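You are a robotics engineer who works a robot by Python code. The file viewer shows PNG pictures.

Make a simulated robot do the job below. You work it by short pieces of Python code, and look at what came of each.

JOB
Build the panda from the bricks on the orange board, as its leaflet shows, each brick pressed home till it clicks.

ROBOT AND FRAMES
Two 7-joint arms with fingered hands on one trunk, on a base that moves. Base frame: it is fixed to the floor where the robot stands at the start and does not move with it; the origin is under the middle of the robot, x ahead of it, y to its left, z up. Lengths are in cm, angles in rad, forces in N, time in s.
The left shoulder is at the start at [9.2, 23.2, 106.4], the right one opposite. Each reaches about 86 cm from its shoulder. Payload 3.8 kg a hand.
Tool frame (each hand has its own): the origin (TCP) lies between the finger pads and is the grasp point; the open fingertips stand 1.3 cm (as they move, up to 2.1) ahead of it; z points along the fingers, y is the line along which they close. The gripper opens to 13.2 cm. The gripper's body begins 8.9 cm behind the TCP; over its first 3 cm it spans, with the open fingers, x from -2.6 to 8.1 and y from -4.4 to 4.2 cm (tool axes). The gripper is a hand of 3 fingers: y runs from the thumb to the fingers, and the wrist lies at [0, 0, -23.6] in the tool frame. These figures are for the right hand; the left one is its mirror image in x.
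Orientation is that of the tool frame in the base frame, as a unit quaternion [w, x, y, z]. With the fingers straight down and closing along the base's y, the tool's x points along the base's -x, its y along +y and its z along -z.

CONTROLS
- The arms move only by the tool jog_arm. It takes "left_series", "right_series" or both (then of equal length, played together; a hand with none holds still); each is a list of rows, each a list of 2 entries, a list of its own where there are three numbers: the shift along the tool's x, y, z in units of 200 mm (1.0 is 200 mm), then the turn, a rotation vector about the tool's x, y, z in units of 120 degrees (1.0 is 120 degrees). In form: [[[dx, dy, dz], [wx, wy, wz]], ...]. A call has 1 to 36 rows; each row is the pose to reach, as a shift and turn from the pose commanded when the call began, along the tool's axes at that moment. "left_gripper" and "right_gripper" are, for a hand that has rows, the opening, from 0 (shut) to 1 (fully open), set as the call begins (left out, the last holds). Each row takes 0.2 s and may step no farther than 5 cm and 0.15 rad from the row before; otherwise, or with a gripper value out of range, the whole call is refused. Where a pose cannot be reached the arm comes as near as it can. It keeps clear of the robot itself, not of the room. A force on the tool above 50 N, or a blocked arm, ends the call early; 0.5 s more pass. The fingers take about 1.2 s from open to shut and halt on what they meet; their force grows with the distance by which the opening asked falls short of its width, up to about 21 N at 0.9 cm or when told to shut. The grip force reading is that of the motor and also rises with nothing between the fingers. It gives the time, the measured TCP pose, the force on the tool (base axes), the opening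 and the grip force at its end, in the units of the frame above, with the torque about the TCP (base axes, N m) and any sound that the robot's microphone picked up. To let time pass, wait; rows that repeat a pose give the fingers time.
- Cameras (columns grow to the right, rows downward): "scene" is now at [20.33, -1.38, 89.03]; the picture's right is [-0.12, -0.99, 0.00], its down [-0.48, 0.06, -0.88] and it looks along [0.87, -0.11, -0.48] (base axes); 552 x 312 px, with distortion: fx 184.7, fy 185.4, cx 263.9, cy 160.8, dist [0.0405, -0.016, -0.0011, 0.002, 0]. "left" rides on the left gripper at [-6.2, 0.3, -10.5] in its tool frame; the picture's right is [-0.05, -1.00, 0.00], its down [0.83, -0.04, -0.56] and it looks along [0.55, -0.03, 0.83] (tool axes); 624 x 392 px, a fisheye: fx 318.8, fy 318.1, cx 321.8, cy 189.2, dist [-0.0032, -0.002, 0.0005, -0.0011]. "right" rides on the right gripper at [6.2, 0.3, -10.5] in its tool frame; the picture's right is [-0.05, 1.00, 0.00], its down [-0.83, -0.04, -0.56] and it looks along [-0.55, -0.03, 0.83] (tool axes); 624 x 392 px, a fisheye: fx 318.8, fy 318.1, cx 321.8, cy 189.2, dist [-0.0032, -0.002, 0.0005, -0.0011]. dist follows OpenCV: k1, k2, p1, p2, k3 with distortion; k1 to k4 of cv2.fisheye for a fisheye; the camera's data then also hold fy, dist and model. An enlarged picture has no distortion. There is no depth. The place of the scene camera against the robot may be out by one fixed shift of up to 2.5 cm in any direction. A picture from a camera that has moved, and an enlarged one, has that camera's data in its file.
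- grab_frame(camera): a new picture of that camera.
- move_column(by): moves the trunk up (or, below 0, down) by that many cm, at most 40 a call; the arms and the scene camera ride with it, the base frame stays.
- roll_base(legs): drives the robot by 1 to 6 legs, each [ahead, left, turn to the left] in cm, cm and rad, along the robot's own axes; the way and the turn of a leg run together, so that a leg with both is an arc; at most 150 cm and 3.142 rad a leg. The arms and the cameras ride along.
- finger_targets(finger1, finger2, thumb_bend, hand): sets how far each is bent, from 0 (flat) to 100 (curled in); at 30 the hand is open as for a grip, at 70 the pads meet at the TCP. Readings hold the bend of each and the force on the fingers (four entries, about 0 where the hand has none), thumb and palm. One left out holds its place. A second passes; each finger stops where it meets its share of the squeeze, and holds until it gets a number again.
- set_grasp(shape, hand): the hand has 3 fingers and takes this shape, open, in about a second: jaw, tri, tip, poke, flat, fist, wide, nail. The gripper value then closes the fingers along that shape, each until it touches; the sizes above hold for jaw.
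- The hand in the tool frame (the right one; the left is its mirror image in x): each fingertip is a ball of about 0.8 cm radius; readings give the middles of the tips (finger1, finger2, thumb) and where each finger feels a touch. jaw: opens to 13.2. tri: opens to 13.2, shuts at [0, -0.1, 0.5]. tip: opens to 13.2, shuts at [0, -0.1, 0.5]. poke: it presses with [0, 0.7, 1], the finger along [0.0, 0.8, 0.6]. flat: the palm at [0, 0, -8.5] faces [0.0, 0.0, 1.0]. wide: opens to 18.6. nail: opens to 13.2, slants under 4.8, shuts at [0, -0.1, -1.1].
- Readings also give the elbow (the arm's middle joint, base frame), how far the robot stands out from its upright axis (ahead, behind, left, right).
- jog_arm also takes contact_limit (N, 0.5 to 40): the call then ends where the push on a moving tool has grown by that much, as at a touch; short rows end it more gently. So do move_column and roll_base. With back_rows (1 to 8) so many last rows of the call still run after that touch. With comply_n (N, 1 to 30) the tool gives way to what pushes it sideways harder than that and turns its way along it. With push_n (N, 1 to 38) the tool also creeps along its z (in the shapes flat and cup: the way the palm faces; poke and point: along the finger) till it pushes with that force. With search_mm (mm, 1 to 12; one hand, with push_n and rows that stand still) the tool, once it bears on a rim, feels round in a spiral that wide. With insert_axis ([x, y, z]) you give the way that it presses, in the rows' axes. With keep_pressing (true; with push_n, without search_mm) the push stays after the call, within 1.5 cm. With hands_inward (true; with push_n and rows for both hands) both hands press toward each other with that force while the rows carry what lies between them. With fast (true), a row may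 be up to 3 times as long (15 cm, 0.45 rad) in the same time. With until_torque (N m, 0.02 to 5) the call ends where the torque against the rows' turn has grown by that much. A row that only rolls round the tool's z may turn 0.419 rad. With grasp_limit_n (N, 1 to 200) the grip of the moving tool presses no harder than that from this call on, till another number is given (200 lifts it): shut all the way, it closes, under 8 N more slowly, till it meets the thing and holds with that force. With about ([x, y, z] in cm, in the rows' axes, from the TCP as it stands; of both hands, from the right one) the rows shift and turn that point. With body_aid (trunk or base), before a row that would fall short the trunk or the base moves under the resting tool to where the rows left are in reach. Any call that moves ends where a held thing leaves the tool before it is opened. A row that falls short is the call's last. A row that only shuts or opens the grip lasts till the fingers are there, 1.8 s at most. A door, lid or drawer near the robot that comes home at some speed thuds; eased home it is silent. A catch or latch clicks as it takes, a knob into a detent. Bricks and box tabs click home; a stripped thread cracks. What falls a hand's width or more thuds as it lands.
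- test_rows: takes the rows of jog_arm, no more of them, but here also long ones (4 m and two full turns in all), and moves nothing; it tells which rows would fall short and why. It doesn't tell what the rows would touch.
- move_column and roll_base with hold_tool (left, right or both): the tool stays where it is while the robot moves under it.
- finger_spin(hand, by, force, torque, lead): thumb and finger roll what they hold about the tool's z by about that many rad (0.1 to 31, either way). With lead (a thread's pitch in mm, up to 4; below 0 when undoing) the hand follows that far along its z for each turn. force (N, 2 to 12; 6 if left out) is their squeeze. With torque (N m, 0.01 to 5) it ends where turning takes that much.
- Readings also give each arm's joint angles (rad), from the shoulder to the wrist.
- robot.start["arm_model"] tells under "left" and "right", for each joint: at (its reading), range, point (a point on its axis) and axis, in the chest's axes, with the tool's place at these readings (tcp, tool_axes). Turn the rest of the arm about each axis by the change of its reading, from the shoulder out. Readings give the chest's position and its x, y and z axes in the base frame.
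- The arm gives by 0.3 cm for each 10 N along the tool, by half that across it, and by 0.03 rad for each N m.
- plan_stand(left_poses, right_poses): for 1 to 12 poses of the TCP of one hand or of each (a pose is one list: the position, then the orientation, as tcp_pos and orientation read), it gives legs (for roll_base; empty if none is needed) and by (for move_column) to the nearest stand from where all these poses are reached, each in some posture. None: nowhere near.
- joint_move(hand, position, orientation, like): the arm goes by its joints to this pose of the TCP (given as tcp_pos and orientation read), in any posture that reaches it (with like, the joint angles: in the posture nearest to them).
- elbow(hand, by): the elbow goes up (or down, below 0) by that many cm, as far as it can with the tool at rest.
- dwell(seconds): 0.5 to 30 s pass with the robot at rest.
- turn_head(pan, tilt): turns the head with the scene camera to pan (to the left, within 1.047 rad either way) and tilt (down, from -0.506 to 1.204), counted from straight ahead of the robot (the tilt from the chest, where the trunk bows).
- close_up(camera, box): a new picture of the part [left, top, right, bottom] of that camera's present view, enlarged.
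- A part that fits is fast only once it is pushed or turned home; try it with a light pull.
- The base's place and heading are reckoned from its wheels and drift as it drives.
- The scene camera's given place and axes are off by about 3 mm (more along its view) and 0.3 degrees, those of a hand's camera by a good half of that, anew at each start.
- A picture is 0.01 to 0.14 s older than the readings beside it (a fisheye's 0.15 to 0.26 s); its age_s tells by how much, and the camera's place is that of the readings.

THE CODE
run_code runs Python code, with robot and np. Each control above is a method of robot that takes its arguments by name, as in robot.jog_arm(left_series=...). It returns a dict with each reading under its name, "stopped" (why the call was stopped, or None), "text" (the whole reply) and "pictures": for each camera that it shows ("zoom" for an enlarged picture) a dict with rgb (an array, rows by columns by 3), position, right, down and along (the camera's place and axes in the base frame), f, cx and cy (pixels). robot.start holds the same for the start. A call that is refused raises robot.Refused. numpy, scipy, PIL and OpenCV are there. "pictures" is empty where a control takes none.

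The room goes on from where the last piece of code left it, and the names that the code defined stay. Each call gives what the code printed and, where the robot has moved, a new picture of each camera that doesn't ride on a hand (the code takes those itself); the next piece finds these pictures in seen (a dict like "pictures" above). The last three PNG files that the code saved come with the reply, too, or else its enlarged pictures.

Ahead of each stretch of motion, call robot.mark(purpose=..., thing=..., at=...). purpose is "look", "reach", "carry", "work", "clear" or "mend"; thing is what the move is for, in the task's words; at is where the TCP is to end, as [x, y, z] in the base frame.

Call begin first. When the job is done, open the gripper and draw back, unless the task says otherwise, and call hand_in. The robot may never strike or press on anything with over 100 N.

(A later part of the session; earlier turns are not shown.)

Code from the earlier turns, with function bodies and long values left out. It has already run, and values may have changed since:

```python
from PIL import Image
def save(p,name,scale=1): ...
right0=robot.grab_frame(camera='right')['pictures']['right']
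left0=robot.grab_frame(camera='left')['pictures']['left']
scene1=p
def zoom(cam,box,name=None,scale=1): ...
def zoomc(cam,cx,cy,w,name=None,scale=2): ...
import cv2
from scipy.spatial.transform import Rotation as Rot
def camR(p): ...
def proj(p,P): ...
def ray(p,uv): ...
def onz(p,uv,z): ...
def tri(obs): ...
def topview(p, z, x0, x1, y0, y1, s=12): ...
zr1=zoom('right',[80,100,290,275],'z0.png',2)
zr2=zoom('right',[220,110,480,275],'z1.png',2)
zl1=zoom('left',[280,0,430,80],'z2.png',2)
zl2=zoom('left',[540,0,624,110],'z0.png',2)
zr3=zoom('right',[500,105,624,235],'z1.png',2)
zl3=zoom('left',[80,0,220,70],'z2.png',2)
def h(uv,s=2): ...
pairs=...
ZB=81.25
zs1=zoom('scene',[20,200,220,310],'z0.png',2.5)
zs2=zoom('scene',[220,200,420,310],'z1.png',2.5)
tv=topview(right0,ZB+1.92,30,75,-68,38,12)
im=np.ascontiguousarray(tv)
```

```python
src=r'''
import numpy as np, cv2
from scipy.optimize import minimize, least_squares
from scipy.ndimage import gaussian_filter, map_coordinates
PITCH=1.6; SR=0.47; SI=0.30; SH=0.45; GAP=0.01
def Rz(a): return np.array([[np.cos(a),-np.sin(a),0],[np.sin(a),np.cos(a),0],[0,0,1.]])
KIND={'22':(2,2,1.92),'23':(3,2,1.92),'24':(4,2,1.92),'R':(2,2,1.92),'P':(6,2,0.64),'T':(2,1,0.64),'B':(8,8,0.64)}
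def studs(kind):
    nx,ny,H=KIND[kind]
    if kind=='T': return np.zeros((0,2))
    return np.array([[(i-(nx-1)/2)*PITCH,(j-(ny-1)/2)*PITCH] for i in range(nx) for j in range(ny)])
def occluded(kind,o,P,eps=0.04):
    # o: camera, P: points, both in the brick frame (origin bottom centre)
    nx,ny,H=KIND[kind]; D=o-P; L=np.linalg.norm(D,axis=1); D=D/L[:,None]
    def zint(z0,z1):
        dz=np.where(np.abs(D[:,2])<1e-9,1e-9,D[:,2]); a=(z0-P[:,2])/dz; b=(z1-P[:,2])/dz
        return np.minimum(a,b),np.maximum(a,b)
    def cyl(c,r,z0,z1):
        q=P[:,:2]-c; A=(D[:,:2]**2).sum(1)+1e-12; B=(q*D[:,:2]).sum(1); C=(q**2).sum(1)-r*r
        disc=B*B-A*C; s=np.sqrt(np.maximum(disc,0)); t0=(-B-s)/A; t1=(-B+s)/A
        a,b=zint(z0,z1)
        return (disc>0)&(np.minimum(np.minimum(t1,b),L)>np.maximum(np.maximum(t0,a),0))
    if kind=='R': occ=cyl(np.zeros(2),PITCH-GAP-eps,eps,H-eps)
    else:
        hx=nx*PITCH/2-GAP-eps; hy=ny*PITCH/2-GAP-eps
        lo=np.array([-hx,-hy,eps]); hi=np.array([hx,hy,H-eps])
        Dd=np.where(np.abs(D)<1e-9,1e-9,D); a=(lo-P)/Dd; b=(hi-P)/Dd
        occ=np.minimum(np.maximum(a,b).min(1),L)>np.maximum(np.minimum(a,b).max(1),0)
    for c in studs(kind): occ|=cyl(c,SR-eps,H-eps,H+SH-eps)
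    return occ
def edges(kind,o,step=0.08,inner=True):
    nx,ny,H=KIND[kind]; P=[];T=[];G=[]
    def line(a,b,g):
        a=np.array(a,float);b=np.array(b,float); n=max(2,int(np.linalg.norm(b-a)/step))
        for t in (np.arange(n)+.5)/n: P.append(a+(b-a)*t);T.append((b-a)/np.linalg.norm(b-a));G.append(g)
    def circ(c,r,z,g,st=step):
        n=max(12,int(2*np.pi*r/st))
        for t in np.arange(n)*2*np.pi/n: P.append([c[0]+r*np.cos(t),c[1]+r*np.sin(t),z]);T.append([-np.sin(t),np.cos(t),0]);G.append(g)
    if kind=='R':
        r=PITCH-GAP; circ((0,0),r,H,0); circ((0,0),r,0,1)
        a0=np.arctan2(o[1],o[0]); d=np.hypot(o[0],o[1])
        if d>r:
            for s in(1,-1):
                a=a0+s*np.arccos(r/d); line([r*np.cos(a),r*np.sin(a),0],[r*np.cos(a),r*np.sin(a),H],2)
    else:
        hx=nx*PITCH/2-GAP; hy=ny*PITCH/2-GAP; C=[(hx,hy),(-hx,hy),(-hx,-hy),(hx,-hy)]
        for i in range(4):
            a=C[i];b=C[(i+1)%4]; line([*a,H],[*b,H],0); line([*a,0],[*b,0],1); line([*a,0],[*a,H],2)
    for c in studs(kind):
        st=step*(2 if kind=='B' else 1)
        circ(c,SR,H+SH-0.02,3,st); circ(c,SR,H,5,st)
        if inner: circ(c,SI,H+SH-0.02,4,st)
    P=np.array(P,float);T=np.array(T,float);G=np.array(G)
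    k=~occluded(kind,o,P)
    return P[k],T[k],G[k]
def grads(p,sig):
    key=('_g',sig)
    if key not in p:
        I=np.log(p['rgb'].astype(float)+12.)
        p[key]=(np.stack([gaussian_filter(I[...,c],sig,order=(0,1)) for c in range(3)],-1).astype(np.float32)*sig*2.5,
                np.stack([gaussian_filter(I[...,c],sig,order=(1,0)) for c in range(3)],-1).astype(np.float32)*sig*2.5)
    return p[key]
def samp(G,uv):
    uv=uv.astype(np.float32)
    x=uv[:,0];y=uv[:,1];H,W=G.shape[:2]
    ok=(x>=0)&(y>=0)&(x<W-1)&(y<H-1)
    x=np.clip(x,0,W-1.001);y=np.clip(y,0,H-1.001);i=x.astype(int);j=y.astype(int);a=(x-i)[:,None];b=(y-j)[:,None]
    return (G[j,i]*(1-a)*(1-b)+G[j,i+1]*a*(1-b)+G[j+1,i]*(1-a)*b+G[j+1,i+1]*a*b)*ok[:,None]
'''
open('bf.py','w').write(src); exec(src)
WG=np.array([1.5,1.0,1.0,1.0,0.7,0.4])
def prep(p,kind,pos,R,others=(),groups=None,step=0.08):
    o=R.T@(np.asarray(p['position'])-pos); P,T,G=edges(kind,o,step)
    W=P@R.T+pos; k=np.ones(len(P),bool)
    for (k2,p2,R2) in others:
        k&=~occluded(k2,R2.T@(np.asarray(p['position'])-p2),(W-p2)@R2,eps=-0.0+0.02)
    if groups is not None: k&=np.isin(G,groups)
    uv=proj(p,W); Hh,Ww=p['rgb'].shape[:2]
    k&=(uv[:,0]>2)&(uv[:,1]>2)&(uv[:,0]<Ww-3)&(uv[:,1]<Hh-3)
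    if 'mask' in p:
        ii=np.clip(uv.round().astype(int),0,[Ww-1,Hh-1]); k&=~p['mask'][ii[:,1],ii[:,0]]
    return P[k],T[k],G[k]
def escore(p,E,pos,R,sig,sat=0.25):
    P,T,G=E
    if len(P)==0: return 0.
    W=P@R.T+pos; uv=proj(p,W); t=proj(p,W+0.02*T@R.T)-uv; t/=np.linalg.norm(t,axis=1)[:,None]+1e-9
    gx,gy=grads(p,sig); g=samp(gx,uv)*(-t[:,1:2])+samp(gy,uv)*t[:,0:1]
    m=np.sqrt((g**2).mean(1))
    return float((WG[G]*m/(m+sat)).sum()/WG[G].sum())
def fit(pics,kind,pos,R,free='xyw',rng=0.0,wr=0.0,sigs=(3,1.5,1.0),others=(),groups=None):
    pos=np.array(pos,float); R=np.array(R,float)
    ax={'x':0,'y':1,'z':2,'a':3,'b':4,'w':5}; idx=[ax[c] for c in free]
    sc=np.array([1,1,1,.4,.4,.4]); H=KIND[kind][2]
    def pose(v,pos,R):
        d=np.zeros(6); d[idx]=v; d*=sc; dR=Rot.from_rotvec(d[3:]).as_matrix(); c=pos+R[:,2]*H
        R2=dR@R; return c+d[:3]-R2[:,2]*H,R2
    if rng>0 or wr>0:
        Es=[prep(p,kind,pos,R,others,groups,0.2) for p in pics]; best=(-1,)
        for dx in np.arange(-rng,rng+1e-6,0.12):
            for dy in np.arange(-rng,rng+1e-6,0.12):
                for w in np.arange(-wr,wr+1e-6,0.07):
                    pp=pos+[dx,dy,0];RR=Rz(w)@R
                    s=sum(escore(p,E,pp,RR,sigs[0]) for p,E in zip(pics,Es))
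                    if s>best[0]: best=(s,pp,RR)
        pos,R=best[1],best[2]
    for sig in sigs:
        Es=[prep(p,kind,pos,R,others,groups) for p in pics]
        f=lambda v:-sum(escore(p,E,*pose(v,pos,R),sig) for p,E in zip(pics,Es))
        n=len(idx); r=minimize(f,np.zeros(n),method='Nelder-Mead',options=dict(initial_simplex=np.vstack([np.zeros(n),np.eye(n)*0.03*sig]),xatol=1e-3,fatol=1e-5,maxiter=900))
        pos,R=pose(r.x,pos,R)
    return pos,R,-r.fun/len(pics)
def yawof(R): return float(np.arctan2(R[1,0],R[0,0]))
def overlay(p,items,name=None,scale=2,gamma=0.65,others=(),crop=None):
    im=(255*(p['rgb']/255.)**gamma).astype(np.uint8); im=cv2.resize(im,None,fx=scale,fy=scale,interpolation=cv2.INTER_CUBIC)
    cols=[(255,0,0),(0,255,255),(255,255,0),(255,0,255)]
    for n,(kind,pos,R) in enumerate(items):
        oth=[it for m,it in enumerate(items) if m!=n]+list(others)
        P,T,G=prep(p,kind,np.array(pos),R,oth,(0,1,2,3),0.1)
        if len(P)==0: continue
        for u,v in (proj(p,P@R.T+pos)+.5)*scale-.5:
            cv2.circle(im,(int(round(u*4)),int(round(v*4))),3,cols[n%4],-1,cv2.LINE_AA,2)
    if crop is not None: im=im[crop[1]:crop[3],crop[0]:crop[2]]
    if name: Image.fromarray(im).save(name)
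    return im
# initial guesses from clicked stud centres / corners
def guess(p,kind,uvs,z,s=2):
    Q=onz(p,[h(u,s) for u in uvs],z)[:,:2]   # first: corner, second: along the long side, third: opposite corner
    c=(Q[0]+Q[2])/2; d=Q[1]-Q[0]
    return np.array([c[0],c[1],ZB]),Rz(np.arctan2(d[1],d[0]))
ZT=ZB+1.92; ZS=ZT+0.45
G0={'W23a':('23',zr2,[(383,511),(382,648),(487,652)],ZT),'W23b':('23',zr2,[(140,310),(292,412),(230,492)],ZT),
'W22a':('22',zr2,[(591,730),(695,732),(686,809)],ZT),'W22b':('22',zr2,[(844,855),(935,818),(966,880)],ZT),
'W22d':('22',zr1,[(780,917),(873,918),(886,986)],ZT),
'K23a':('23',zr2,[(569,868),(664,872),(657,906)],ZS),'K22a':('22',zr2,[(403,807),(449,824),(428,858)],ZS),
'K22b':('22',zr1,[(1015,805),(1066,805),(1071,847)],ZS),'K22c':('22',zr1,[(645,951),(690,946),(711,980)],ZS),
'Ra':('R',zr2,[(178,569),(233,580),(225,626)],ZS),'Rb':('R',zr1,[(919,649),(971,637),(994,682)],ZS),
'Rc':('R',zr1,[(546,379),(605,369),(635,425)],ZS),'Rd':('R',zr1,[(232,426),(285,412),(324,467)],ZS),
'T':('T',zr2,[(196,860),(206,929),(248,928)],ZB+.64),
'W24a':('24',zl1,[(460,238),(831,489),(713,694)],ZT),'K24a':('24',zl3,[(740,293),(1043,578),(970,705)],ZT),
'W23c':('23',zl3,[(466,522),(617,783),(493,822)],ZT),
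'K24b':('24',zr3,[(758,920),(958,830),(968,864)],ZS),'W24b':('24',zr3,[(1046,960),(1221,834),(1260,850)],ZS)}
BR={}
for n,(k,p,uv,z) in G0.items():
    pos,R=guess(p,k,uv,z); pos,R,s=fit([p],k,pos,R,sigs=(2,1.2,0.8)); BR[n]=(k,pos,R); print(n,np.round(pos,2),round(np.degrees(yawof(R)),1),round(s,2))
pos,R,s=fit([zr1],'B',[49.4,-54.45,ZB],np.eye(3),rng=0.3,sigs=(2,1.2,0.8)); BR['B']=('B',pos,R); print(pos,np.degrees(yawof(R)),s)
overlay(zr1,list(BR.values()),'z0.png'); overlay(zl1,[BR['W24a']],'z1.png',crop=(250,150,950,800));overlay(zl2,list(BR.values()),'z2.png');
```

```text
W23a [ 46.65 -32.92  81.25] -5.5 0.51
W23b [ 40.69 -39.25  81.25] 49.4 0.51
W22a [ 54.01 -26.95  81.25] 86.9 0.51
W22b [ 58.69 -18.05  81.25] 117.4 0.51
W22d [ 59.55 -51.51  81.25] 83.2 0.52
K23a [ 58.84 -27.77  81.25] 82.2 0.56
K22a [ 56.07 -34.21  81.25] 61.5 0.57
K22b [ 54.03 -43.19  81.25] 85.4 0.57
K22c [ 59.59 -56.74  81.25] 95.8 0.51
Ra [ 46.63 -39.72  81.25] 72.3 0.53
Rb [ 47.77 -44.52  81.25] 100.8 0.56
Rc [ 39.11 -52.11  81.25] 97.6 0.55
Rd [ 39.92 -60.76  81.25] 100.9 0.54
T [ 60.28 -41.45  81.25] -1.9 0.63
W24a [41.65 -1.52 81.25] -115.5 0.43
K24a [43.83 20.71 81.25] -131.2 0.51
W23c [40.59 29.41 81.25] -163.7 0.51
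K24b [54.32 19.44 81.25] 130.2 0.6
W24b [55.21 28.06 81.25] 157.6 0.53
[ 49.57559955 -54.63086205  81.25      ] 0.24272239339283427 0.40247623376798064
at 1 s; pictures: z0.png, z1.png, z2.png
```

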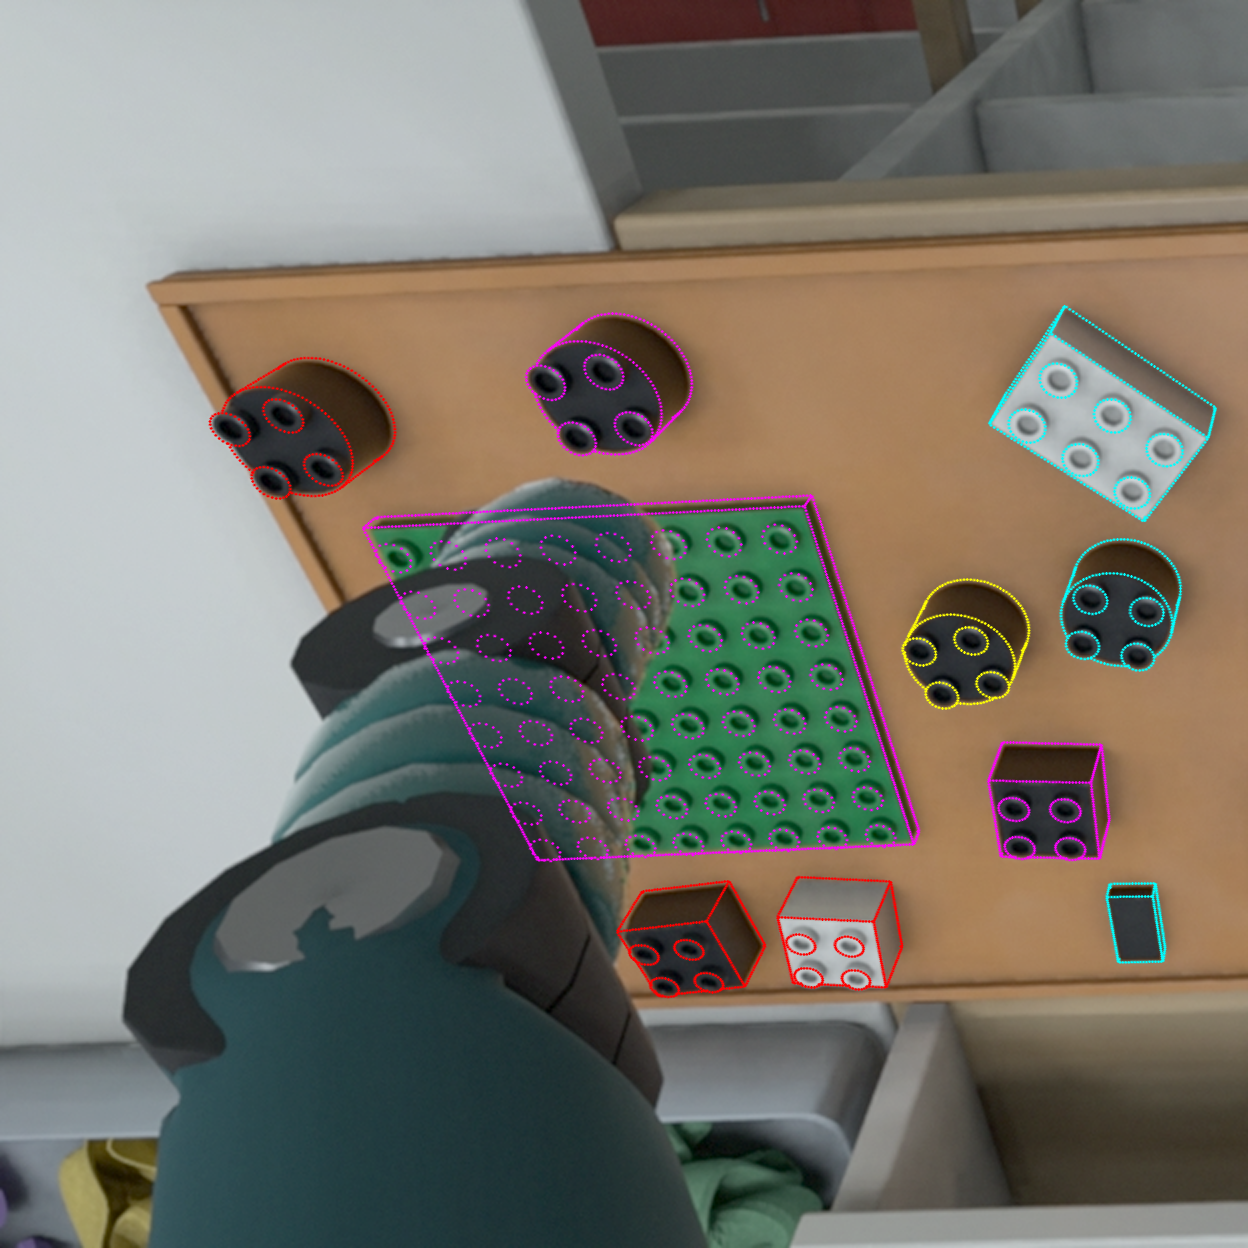

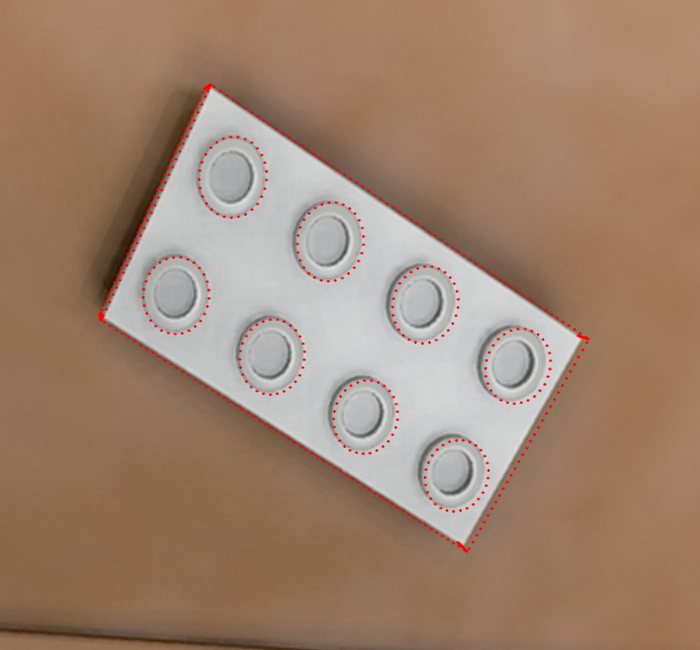

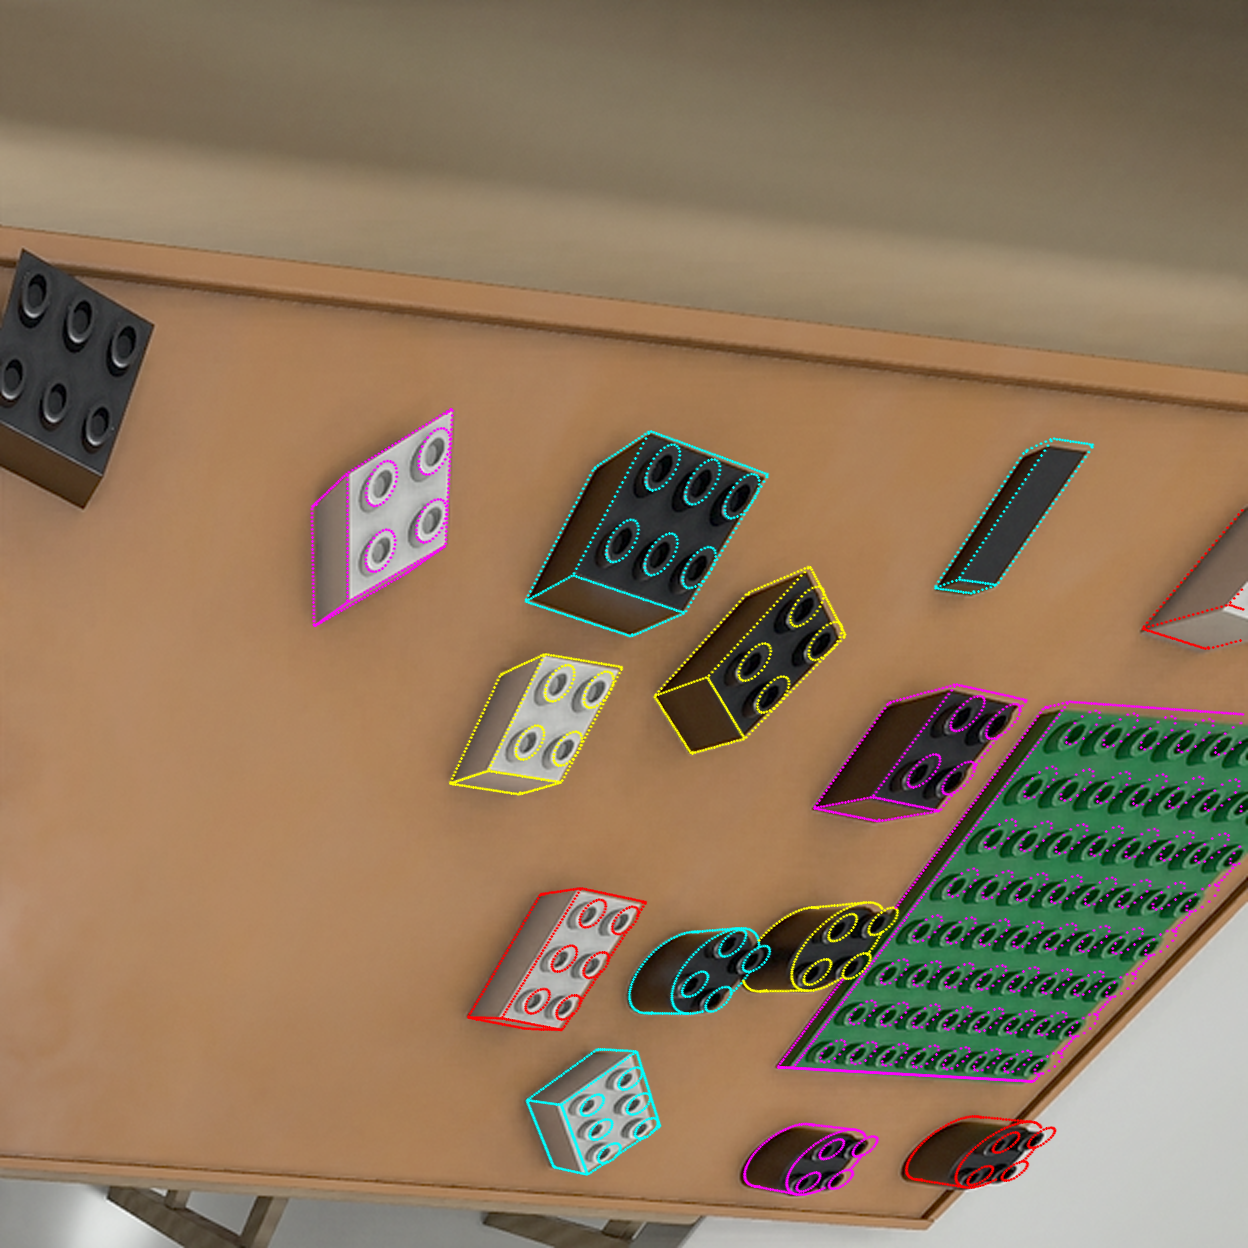

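```python
# scene camera offset from known corners
def quat(R):
    q=Rot.from_matrix(R).as_quat(); return [float(q[3]),float(q[0]),float(q[1]),float(q[2])]
def mat(q): return Rot.from_quat([q[1],q[2],q[3],q[0]]).as_matrix()
R0=mat([0,0,1,0])
def Rt(a): return Rz(a)@R0
for n,zz in (('W24a',zs2),('W22b',zs2),('K24a',zs1),('W23c',zs1),('K24b',zs1)):
    k,pos,R=BR[n]; p2,R2,s=fit([zz],k,pos,R,free='xyzw',rng=1.5,sigs=(4,2,1.2,.8)); print(n,np.round(p2-pos,2),round(np.degrees(yawof(R2)-yawof(R)),1),round(s,2))
print('feet',onz(left0,[(295,85),(348,87)],3), onz(left0,[(285,112),(362,115)],15))
poses=[[55.2,28,83]+quat(Rt(np.radians(-22))),[40.6,29.4,83]+quat(Rt(np.radians(16))),[59.6,-56.7,83]+quat(Rt(0)),[40,-60.8,83]+quat(Rt(0)),[51.2,-57.8,100]+quat(Rt(np.pi/2)),[51.2,-57.8,83]+quat(Rt(np.pi/2)),[55.2,28,90]+quat(Rt(np.radians(-22)))]
r=robot.plan_stand(right_poses=poses); print(r['text'])
overlay(zs2,list(BR.values()),'z0.png');
```

```text
W24a [ 1.41 -0.58 -1.31] 0.5 0.59
W22b [ 41.85 -21.25 -12.95] 1.3 0.47
K24a [ 1.59 -0.14 -1.6 ] 0.0 0.69
W23c [ 3.47  4.22 -1.04] -12.7 0.34
K24b [ 2.37 -0.1  -0.65] -9.1 0.43
feet [[11.27474258 10.74884997  3.        ]
 [11.4915366  -9.32888703  3.        ]] [[  4.46293463  13.24816866  15.        ]
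 [  4.72915415 -13.97941452  15.        ]]
legs: [[7.5, -7.5, 0.0], [0.0, 0.0, 1.047]]
by: 10.0
at 1 s; pictures: scene, z0.png
```

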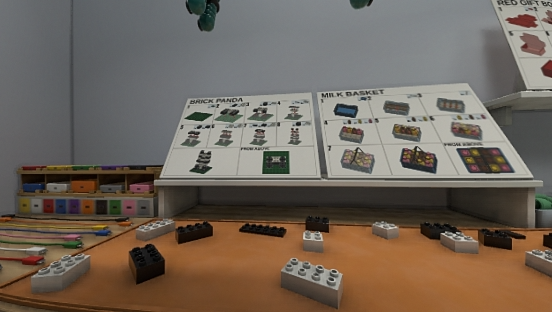

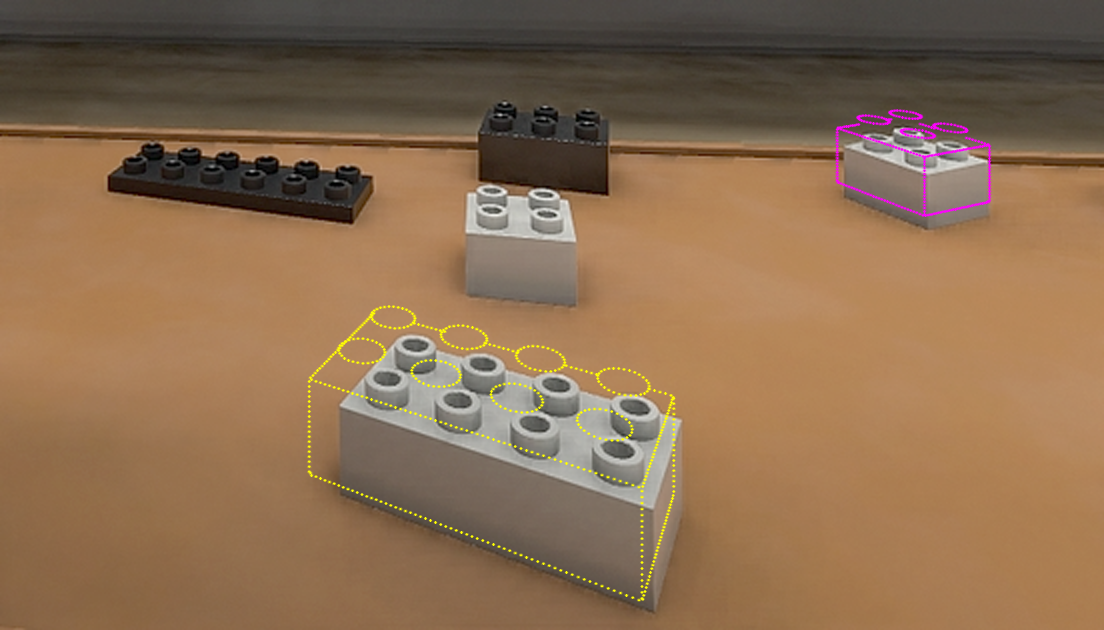

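```python
def corners(n,top=True):
    k,pos,R=BR[n]; nx,ny,H=KIND[k]; hx=nx*PITCH/2-.03; hy=ny*PITCH/2-.03
    return np.array([[a*hx,b*hy,H if top else 0] for a,b in((1,1),(-1,1),(-1,-1),(1,-1))])@R.T+pos
obs=[(zs2,'W24a',[(426,506),(818,635),(851,524)]),(zs2,'W22b',[(1057,181),(1160,218),(1236,198)]),(zs1,'K24a',[(768,360),(821,474),(1008,414)]),(zs1,'W23c',[(100,538),(318,516),(511,382)]),(zs1,'K24b',[(1077,208),(1098,243),(1327,195)]),(zs1,'W24b',[(814,207),(875,226),(1077,160)])]
def shifted(p,d,w=(0,0,0)):
    q={k:v for k,v in p.items() if not isinstance(k,tuple)}; q['position']=np.asarray(p['position'])+d
    dR=Rot.from_rotvec(w).as_matrix()
    for k in('right','down','along'): q[k]=dR@np.asarray(p[k])
    return q
def res(v):
    out=[]
    for p,n,uvs in obs:
        U=proj(shifted(p,v[:3],v[3:]),corners(n))
        for uv in uvs:
            d=U-h(uv,2.5); out+=list(d[np.argmin((d**2).sum(1))])
    return np.r_[out,v[3:]/0.005]
r=least_squares(res,[-1.4,.5,1.3,0,0,0]); print(r.x,np.round(r.fun,1)); SD=r.x
zs1c=shifted(zs1,SD[:3],SD[3:]); zs2c=shifted(zs2,SD[:3],SD[3:]); s1c=shifted(scene1,SD[:3],SD[3:])
for n,(k,p,uv,z) in {'P':('P',zs2c,[(135,222),(441,260),(467,220)],ZB+.64),'W22c':('22',zs2c,[(583,293),(720,303),(711,250)],ZT),'K23b':('23',zs2c,[(598,165),(761,177),(760,150)],ZT)}.items():
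    pos,R=guess(p,k,uv,z,2.5); pos,R,s=fit([p],k,pos,R,rng=.5,wr=.14,sigs=(2,1.2,0.8)); BR[n]=(k,pos,R); print(n,np.round(pos,2),round(np.degrees(yawof(R)),1),round(s,2))
# shelf front right corner, leaflet top corners
print(tri([(s1c,h((1086,365))),(right0,h((402,617)))]))
print(tri([(s1c,h((1067,455))),(right0,h((436,540)))]))
print(tri([(s1c,h((1066,357))),(right0,h((412,642)))]))
print(onz(zr1,[h((148,287)),h((186,305)),h((1247,228)),h((1240,985)),h((616,215)),h((520,0))],ZB+.3))
overlay(zs2c,list(BR.values()),'z0.png');
```

```text
[-0.97777612  0.18656417  1.20432266  0.01329531  0.00428002  0.00864219] [-1.3  0.3  0.7  1.5  2.2  0.4  0.6 -1.   1.6 -1.3  2.9  0.1  1.9 -2.
  1.3  0.8  2.3 -0.6  3.4 -1.1  3.1 -1.2  5.2 -1.1 -5.2  0.9 -6.3  1.
 -3.4  0.2 -7.3  1.5 -7.1  1.3 -4.7  0.7  2.7  0.9  1.7]
P [58.04  6.07 81.25] -104.6 0.63
W22c [51.97 -3.22 81.25] -96.9 0.57
K23b [60.58 -5.42 81.25] -102.2 0.53
(array([ 63.90911002, -51.19979017,  90.61184002]), [array([1.9, 0.9]), array([1. , 1.7])])
(array([ 65.46417744, -51.11085295,  80.9160133 ]), [array([1.5, 0.9]), array([0.7, 1.2])])
(array([ 65.71599743, -50.91489042,  91.455531  ]), [array([0.1, 0.1]), array([0.1, 0.1])])
[[ 36.10789206 -63.64984462  81.55      ]
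 [ 36.63239965 -62.91905371  81.55      ]
 [ 36.02888425 -34.953464    81.55      ]
 [ 63.62034757 -38.16386494  81.55      ]
 [ 34.88443966 -50.839586    81.55      ]
 [ 29.835623   -51.28925423  81.55      ]]
at 1 s; pictures: z0.png
```

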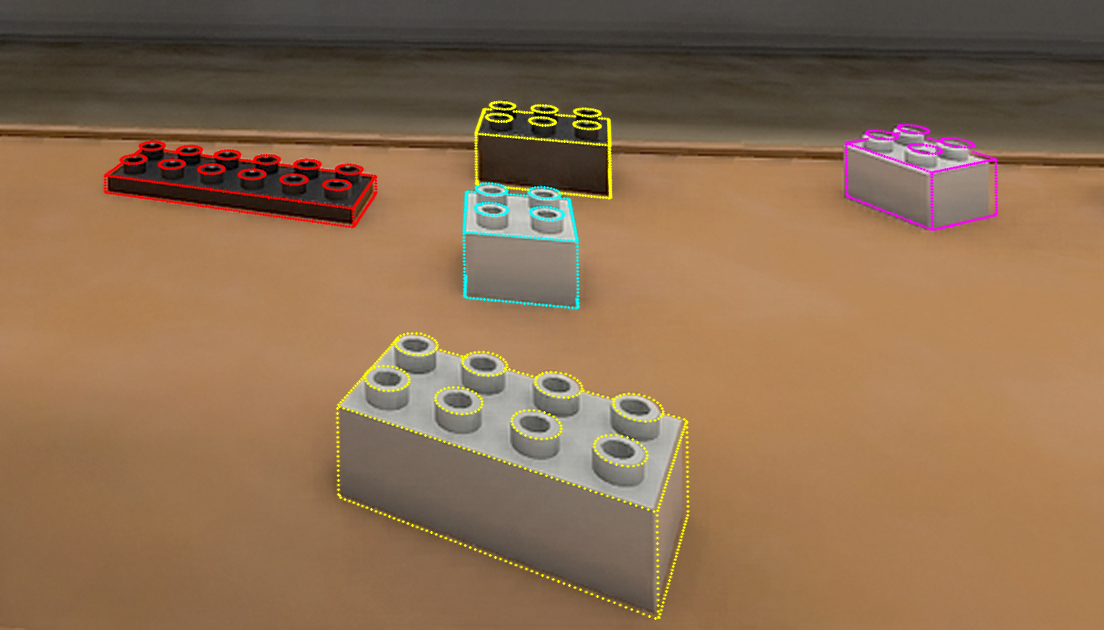

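```python
AM=robot.start['arm_model']
def fk(hand,q,cpos,cR,jac=False):
    m=AM[hand]; R=np.eye(3); t=np.zeros(3); axs=[];pts=[]
    for i in range(7):
        a=np.array(m['axis'][i]);a=a/np.linalg.norm(a);p=np.array(m['point'][i])
        axs.append(R@a);pts.append(R@p+t)
        th=q[i]-m['at'][i]; K=np.array([[0,-a[2],a[1]],[a[2],0,-a[0]],[-a[1],a[0],0]]); Ri=np.eye(3)+np.sin(th)*K+(1-np.cos(th))*K@K
        t=t+R@(p-Ri@p); R=R@Ri
    P=R@np.array(m['tcp'])+t; RT=R@np.array(m['tool_axes']).T
    P=cR@P+cpos; RT=cR@RT; pts=np.array(pts)@cR.T+cpos; axs=np.array(axs)@cR.T
    if jac: return P,RT,np.vstack([np.cross(axs,P-pts).T,axs.T*25]),pts
    return P,RT,pts
cp0=np.array(robot.start['chest position']); cR0=np.array(robot.start['chest axes']).T
def ik(hand,P,R,q0,cpos,cR,it=60,center=0.05):
    rg=np.array(AM[hand]['range']); mid=rg.mean(1); hw=(rg[:,1]-rg[:,0])/2; q=np.array(q0,float)
    for i in range(it):
        p,r,J,pts=fk(hand,q,cpos,cR,True); e=np.r_[P-p,25*Rot.from_matrix(R@r.T).as_rotvec()]
        Jp=J.T@np.linalg.inv(J@J.T+1.0*np.eye(6)); n=np.linalg.svd(J)[2][-1]
        g=-((q-mid)/hw)**5/hw
        dq=Jp@e+n*(n@g)*center*5*(i<it-8); dq*=min(1,0.3/(np.abs(dq).max()+1e-9)); q=np.clip(q+dq,rg[:,0],rg[:,1])
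    return q,np.linalg.norm(e),np.minimum(q-rg[:,0],rg[:,1]-q).min(),pts
qr0=np.array(robot.start['right_joint angles'])
D=np.radians
TP={'W24b':([55.3,28.3,83],[68,-112]),'W24bh':([55.3,28.3,90],[68,-112]),'W23c':([40.6,29.4,83],[16,-164]),'K24a':([43.8,20.7,83],[-41,139]),'K24b':([54.4,19.6,83],[40,-140]),'P':([58,6,82],[75,-105]),'K23b':([60.5,-5.4,83],[-12]),'W24a':([41.6,-1.5,83],[64,-116]),
'K22c':([59.6,-56.7,83],[6,96,-84]),'Rd':([40,-60.8,83],[11,101,-79]),'W23b':([40.7,-39.2,83],[49,-41]),'low':([51.2,-57.8,84],[90,0,-90]),'top':([51.2,-57.8,103],[90,0,-90])}
for st in [(0,0,0),(7,3,0),(5,2,.35),(4,0,.5),(6,-2,.5)]:
    cpos=Rz(st[2])@cp0+[st[0],st[1],0]; cR=Rz(st[2])@cR0; print('stand',st)
    for n,(P,As) in TP.items():
        s=''
        for a in As:
            q0=qr0.copy(); q,e,mg,pts=ik('right',np.array(P),Rt(0),q0,cpos,cR,40); q[6]=np.clip(q[6]+D(a),-2.9,2.9)
            q,e,mg,pts=ik('right',np.array(P),Rt(D(a)),q,cpos,cR,40); s+=f' | a={a} e={e:.1f} mg={mg:.2f} q4={q[3]:.2f} q7={q[6]:.2f}'
        print('  ',n,s, np.round(pts[3]))
```

```text
stand (0, 0, 0)
   W24b  | a=68 e=61.1 mg=0.00 q4=1.67 q7=3.00 | a=-112 e=55.5 mg=0.00 q4=1.43 q7=2.04 [ 30. -41. 117.]
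   W24bh  | a=68 e=58.7 mg=0.00 q4=1.76 q7=3.00 | a=-112 e=53.7 mg=0.00 q4=1.36 q7=1.94 [ 30. -41. 119.]
   W23c  | a=16 e=50.7 mg=0.00 q4=1.75 q7=0.14 | a=-164 e=50.8 mg=0.00 q4=1.75 q7=-3.00 [ 30. -41. 118.]
   K24a  | a=-41 e=42.2 mg=0.00 q4=1.72 q7=0.94 | a=139 e=39.1 mg=0.00 q4=1.84 q7=3.00 [ 26. -40. 124.]
   K24b  | a=40 e=46.1 mg=0.00 q4=1.47 q7=-0.72 | a=-140 e=58.5 mg=0.00 q4=1.46 q7=-3.00 [ 31. -42. 114.]
   P  | a=75 e=40.0 mg=0.00 q4=1.65 q7=3.00 | a=-105 e=34.7 mg=0.00 q4=1.39 q7=1.51 [ 31. -42. 115.]
   K23b  | a=-12 e=25.6 mg=0.00 q4=1.28 q7=-0.39 [ 31. -42. 114.]
   W24a  | a=64 e=16.3 mg=0.00 q4=1.92 q7=-1.16 | a=-116 e=43.1 mg=0.00 q4=1.92 q7=-3.00 [ 31. -42. 112.]
   K22c  | a=6 e=0.0 mg=0.38 q4=0.70 q7=-1.89 | a=96 e=0.0 mg=0.19 q4=0.69 q7=2.81 | a=-84 e=0.0 mg=0.34 q4=0.69 q7=-0.33 [ 31. -47. 104.]
   Rd  | a=11 e=0.0 mg=0.50 q4=1.48 q7=-1.82 | a=101 e=0.0 mg=0.12 q4=1.47 q7=2.89 | a=-79 e=0.0 mg=0.51 q4=1.47 q7=-0.25 [ 11. -56. 109.]
   W23b  | a=49 e=0.0 mg=0.43 q4=2.09 q7=-1.77 | a=-41 e=0.0 mg=0.42 q4=2.09 q7=-0.20 [ 16. -55. 111.]
   low  | a=90 e=2.3 mg=0.00 q4=1.21 q7=3.00 | a=0 e=0.0 mg=0.42 q4=1.21 q7=-1.62 | a=-90 e=0.0 mg=0.41 q4=1.21 q7=-0.05 [ 22. -54. 107.]
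   top  | a=90 e=0.0 mg=0.17 q4=0.65 q7=2.79 | a=0 e=0.0 mg=0.20 q4=0.64 q7=-1.90 | a=-90 e=0.0 mg=0.19 q4=0.64 q7=-0.34 [ 25. -46. 119.]
stand (7, 3, 0)
   W24b  | a=68 e=59.4 mg=0.00 q4=1.82 q7=3.00 | a=-112 e=48.8 mg=0.00 q4=1.60 q7=2.13 [ 37. -38. 117.]
   W24bh  | a=68 e=57.2 mg=0.00 q4=1.96 q7=3.00 | a=-112 e=46.9 mg=0.00 q4=1.52 q7=2.02 [ 36. -38. 120.]
   W23c  | a=16 e=46.0 mg=0.00 q4=1.91 q7=0.26 | a=-164 e=46.1 mg=0.00 q4=1.92 q7=-2.87 [ 36. -38. 119.]
   K24a  | a=-41 e=36.9 mg=0.00 q4=1.91 q7=1.08 | a=139 e=37.1 mg=0.00 q4=2.04 q7=3.00 [ 31. -37. 126.]
   K24b  | a=40 e=39.2 mg=0.00 q4=1.65 q7=-0.61 | a=-140 e=50.5 mg=0.00 q4=1.65 q7=-3.00 [ 38. -39. 114.]
   P  | a=75 e=26.6 mg=0.00 q4=1.61 q7=-1.52 | a=-105 e=58.9 mg=0.00 q4=1.59 q7=-3.00 [ 38. -40. 111.]
   K23b  | a=-12 e=15.8 mg=0.00 q4=1.54 q7=-0.28 [ 38. -39. 114.]
   W24a  | a=64 e=10.9 mg=0.00 q4=2.18 q7=-0.99 | a=-116 e=35.5 mg=0.00 q4=2.17 q7=-3.00 [ 38. -39. 112.]
   K22c  | a=6 e=0.0 mg=0.42 q4=1.05 q7=-1.81 | a=96 e=0.0 mg=0.10 q4=1.05 q7=2.90 | a=-84 e=0.0 mg=0.40 q4=1.05 q7=-0.24 [ 31. -50. 105.]
   Rd  | a=11 e=0.0 mg=0.43 q4=1.57 q7=-1.91 | a=101 e=0.0 mg=0.20 q4=1.57 q7=2.80 | a=-79 e=0.0 mg=0.43 q4=1.57 q7=-0.34 [ 11. -54. 106.]
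   W23b  | a=49 e=0.0 mg=0.30 q4=2.21 q7=-1.83 | a=-41 e=0.0 mg=0.30 q4=2.21 q7=-0.26 [ 14. -53. 108.]
   low  | a=90 e=0.8 mg=0.00 q4=1.36 q7=3.00 | a=0 e=0.0 mg=0.53 q4=1.35 q7=-1.66 | a=-90 e=0.0 mg=0.55 q4=1.36 q7=-0.10 [ 22. -52. 110.]
   top  | a=90 e=0.0 mg=0.02 q4=1.14 q7=2.97 | a=0 e=0.0 mg=0.02 q4=1.14 q7=-1.74 | a=-90 e=0.0 mg=0.02 q4=1.14 q7=-0.17 [ 25. -50. 114.]
stand (5, 2, 0.35)
   W24b  | a=68 e=34.7 mg=0.00 q4=1.43 q7=-1.10 | a=-112 e=55.8 mg=0.00 q4=1.41 q7=-3.00 [ 49. -27. 112.]
   W24bh  | a=68 e=33.2 mg=0.00 q4=1.37 q7=-1.16 | a=-112 e=56.3 mg=0.00 q4=1.34 q7=-3.00 [ 49. -27. 113.]
   W23c  | a=16 e=33.9 mg=0.00 q4=1.79 q7=0.22 | a=-164 e=34.0 mg=0.00 q4=1.79 q7=-2.92 [ 48. -26. 117.]
   K24a  | a=-41 e=23.4 mg=0.00 q4=1.84 q7=1.08 | a=139 e=28.2 mg=0.00 q4=2.01 q7=3.00 [ 42. -27. 125.]
   K24b  | a=40 e=23.5 mg=0.00 q4=1.56 q7=-0.66 | a=-140 e=37.1 mg=0.00 q4=1.56 q7=-3.00 [ 49. -27. 112.]
   P  | a=75 e=7.7 mg=0.00 q4=1.66 q7=-1.50 | a=-105 e=44.4 mg=0.00 q4=1.65 q7=-3.00 [ 49. -28. 110.]
   K23b  | a=-12 e=0.0 mg=0.10 q4=1.75 q7=-0.22 [ 46. -30. 117.]
   W24a  | a=64 e=0.0 mg=0.07 q4=2.37 q7=-0.85 | a=-116 e=23.7 mg=0.00 q4=2.37 q7=-3.00 [ 47. -30. 114.]
   K22c  | a=6 e=0.0 mg=0.45 q4=1.12 q7=-1.84 | a=96 e=0.0 mg=0.13 q4=1.12 q7=2.87 | a=-84 e=0.0 mg=0.45 q4=1.12 q7=-0.27 [ 31. -49. 107.]
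   Rd  | a=11 e=0.0 mg=0.35 q4=1.61 q7=-2.01 | a=101 e=0.0 mg=0.30 q4=1.61 q7=2.70 | a=-79 e=0.0 mg=0.35 q4=1.61 q7=-0.44 [ 12. -51. 104.]
   W23b  | a=49 e=0.0 mg=0.19 q4=2.32 q7=-1.93 | a=-41 e=0.0 mg=0.19 q4=2.32 q7=-0.36 [ 13. -51. 104.]
   low  | a=90 e=0.3 mg=0.00 q4=1.42 q7=3.00 | a=0 e=0.0 mg=0.37 q4=1.42 q7=-1.70 | a=-90 e=0.0 mg=0.37 q4=1.42 q7=-0.13 [ 22. -51. 106.]
   top  | a=90 e=0.6 mg=0.00 q4=1.15 q7=2.93 | a=0 e=0.6 mg=0.00 q4=1.15 q7=-1.78 | a=-90 e=0.6 mg=0.00 q4=1.15 q7=-0.21 [ 26. -49. 113.]
stand (4, 0, 0.5)
   W24b  | a=68 e=29.2 mg=0.00 q4=1.36 q7=-1.13 | a=-112 e=51.8 mg=0.00 q4=1.34 q7=-3.00 [ 52. -22. 111.]
   W24bh  | a=68 e=28.0 mg=0.00 q4=1.30 q7=-1.18 | a=-112 e=52.3 mg=0.00 q4=1.27 q7=-3.00 [ 51. -22. 113.]
   W23c  | a=16 e=29.4 mg=0.00 q4=1.72 q7=0.21 | a=-164 e=29.5 mg=0.00 q4=1.72 q7=-2.93 [ 51. -22. 116.]
   K24a  | a=-41 e=18.3 mg=0.00 q4=1.82 q7=1.09 | a=139 e=25.6 mg=0.00 q4=2.01 q7=3.00 [ 45. -24. 125.]
   K24b  | a=40 e=17.5 mg=0.00 q4=1.54 q7=-0.66 | a=-140 e=31.7 mg=0.00 q4=1.53 q7=-3.00 [ 52. -22. 112.]
   P  | a=75 e=0.9 mg=0.00 q4=1.72 q7=-1.47 | a=-105 e=38.8 mg=0.00 q4=1.72 q7=-3.00 [ 52. -23. 110.]
   K23b  | a=-12 e=0.0 mg=0.25 q4=1.85 q7=-0.17 [ 48. -30. 118.]
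   W24a  | a=64 e=0.0 mg=0.08 q4=2.43 q7=-0.77 | a=-116 e=22.1 mg=0.00 q4=2.43 q7=-3.00 [ 49. -29. 115.]
   K22c  | a=6 e=0.0 mg=0.40 q4=1.19 q7=-1.82 | a=96 e=0.0 mg=0.11 q4=1.20 q7=2.89 | a=-84 e=0.0 mg=0.39 q4=1.19 q7=-0.25 [ 31. -49. 105.]
   Rd  | a=11 e=0.0 mg=0.33 q4=1.64 q7=-2.04 | a=101 e=0.0 mg=0.31 q4=1.64 q7=2.68 | a=-79 e=0.0 mg=0.33 q4=1.64 q7=-0.47 [ 12. -50. 104.]
   W23b  | a=49 e=0.0 mg=0.15 q4=2.37 q7=-1.95 | a=-41 e=0.0 mg=0.15 q4=2.37 q7=-0.38 [ 13. -50. 104.]
   low  | a=90 e=0.2 mg=0.00 q4=1.47 q7=3.00 | a=0 e=0.0 mg=0.34 q4=1.47 q7=-1.70 | a=-90 e=0.0 mg=0.34 q4=1.47 q7=-0.13 [ 22. -51. 105.]
   top  | a=90 e=96.5 mg=0.00 q4=0.03 q7=1.35 | a=0 e=72.5 mg=0.00 q4=0.22 q7=-2.12 | a=-90 e=85.7 mg=0.04 q4=0.07 q7=-0.62 [ 49. -28. 116.]
stand (6, -2, 0.5)
   W24b  | a=68 e=31.3 mg=0.00 q4=1.39 q7=-1.07 | a=-112 e=52.0 mg=0.00 q4=1.37 q7=-3.00 [ 54. -24. 112.]
   W24bh  | a=68 e=29.9 mg=0.00 q4=1.32 q7=-1.12 | a=-112 e=52.5 mg=0.00 q4=1.30 q7=-3.00 [ 53. -24. 113.]
   W23c  | a=16 e=32.1 mg=0.00 q4=1.73 q7=0.27 | a=-164 e=32.1 mg=0.00 q4=1.73 q7=-2.87 [ 53. -24. 116.]
   K24a  | a=-41 e=21.1 mg=0.00 q4=1.82 q7=1.16 | a=139 e=28.4 mg=0.00 q4=2.02 q7=3.00 [ 47. -26. 125.]
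   K24b  | a=40 e=19.7 mg=0.00 q4=1.56 q7=-0.59 | a=-140 e=32.2 mg=0.00 q4=1.56 q7=-3.00 [ 54. -24. 112.]
   P  | a=75 e=2.7 mg=0.00 q4=1.74 q7=-1.38 | a=-105 e=38.0 mg=0.00 q4=1.74 q7=-3.00 [ 54. -25. 110.]
   K23b  | a=-12 e=0.0 mg=0.22 q4=1.90 q7=-0.07 [ 50. -31. 118.]
   W24a  | a=64 e=0.0 mg=0.08 q4=2.43 q7=-0.66 | a=-116 e=19.3 mg=0.00 q4=2.43 q7=-3.00 [ 52. -28. 115.]
   K22c  | a=6 e=0.0 mg=0.38 q4=1.37 q7=-1.73 | a=96 e=0.0 mg=0.02 q4=1.37 q7=2.98 | a=-84 e=0.0 mg=0.38 q4=1.37 q7=-0.16 [ 30. -52. 105.]
   Rd  | a=11 e=0.0 mg=0.32 q4=1.77 q7=-1.99 | a=101 e=0.0 mg=0.28 q4=1.77 q7=2.72 | a=-79 e=0.0 mg=0.32 q4=1.77 q7=-0.42 [ 12. -51. 103.]
   W23b  | a=49 e=0.0 mg=0.05 q4=2.47 q7=-1.89 | a=-41 e=0.0 mg=0.05 q4=2.47 q7=-0.32 [ 14. -52. 104.]
   low  | a=90 e=1.9 mg=0.00 q4=1.62 q7=3.00 | a=0 e=0.0 mg=0.34 q4=1.62 q7=-1.63 | a=-90 e=0.0 mg=0.33 q4=1.62 q7=-0.06 [ 22. -53. 105.]
   top  | a=90 e=0.0 mg=0.22 q4=1.38 q7=1.42 | a=0 e=2.0 mg=0.00 q4=1.38 q7=-3.00 | a=-90 e=0.0 mg=0.23 q4=1.38 q7=-1.72 [ 53. -29. 120.]
at 1 s; pictures: none, as the robot has not moved
```

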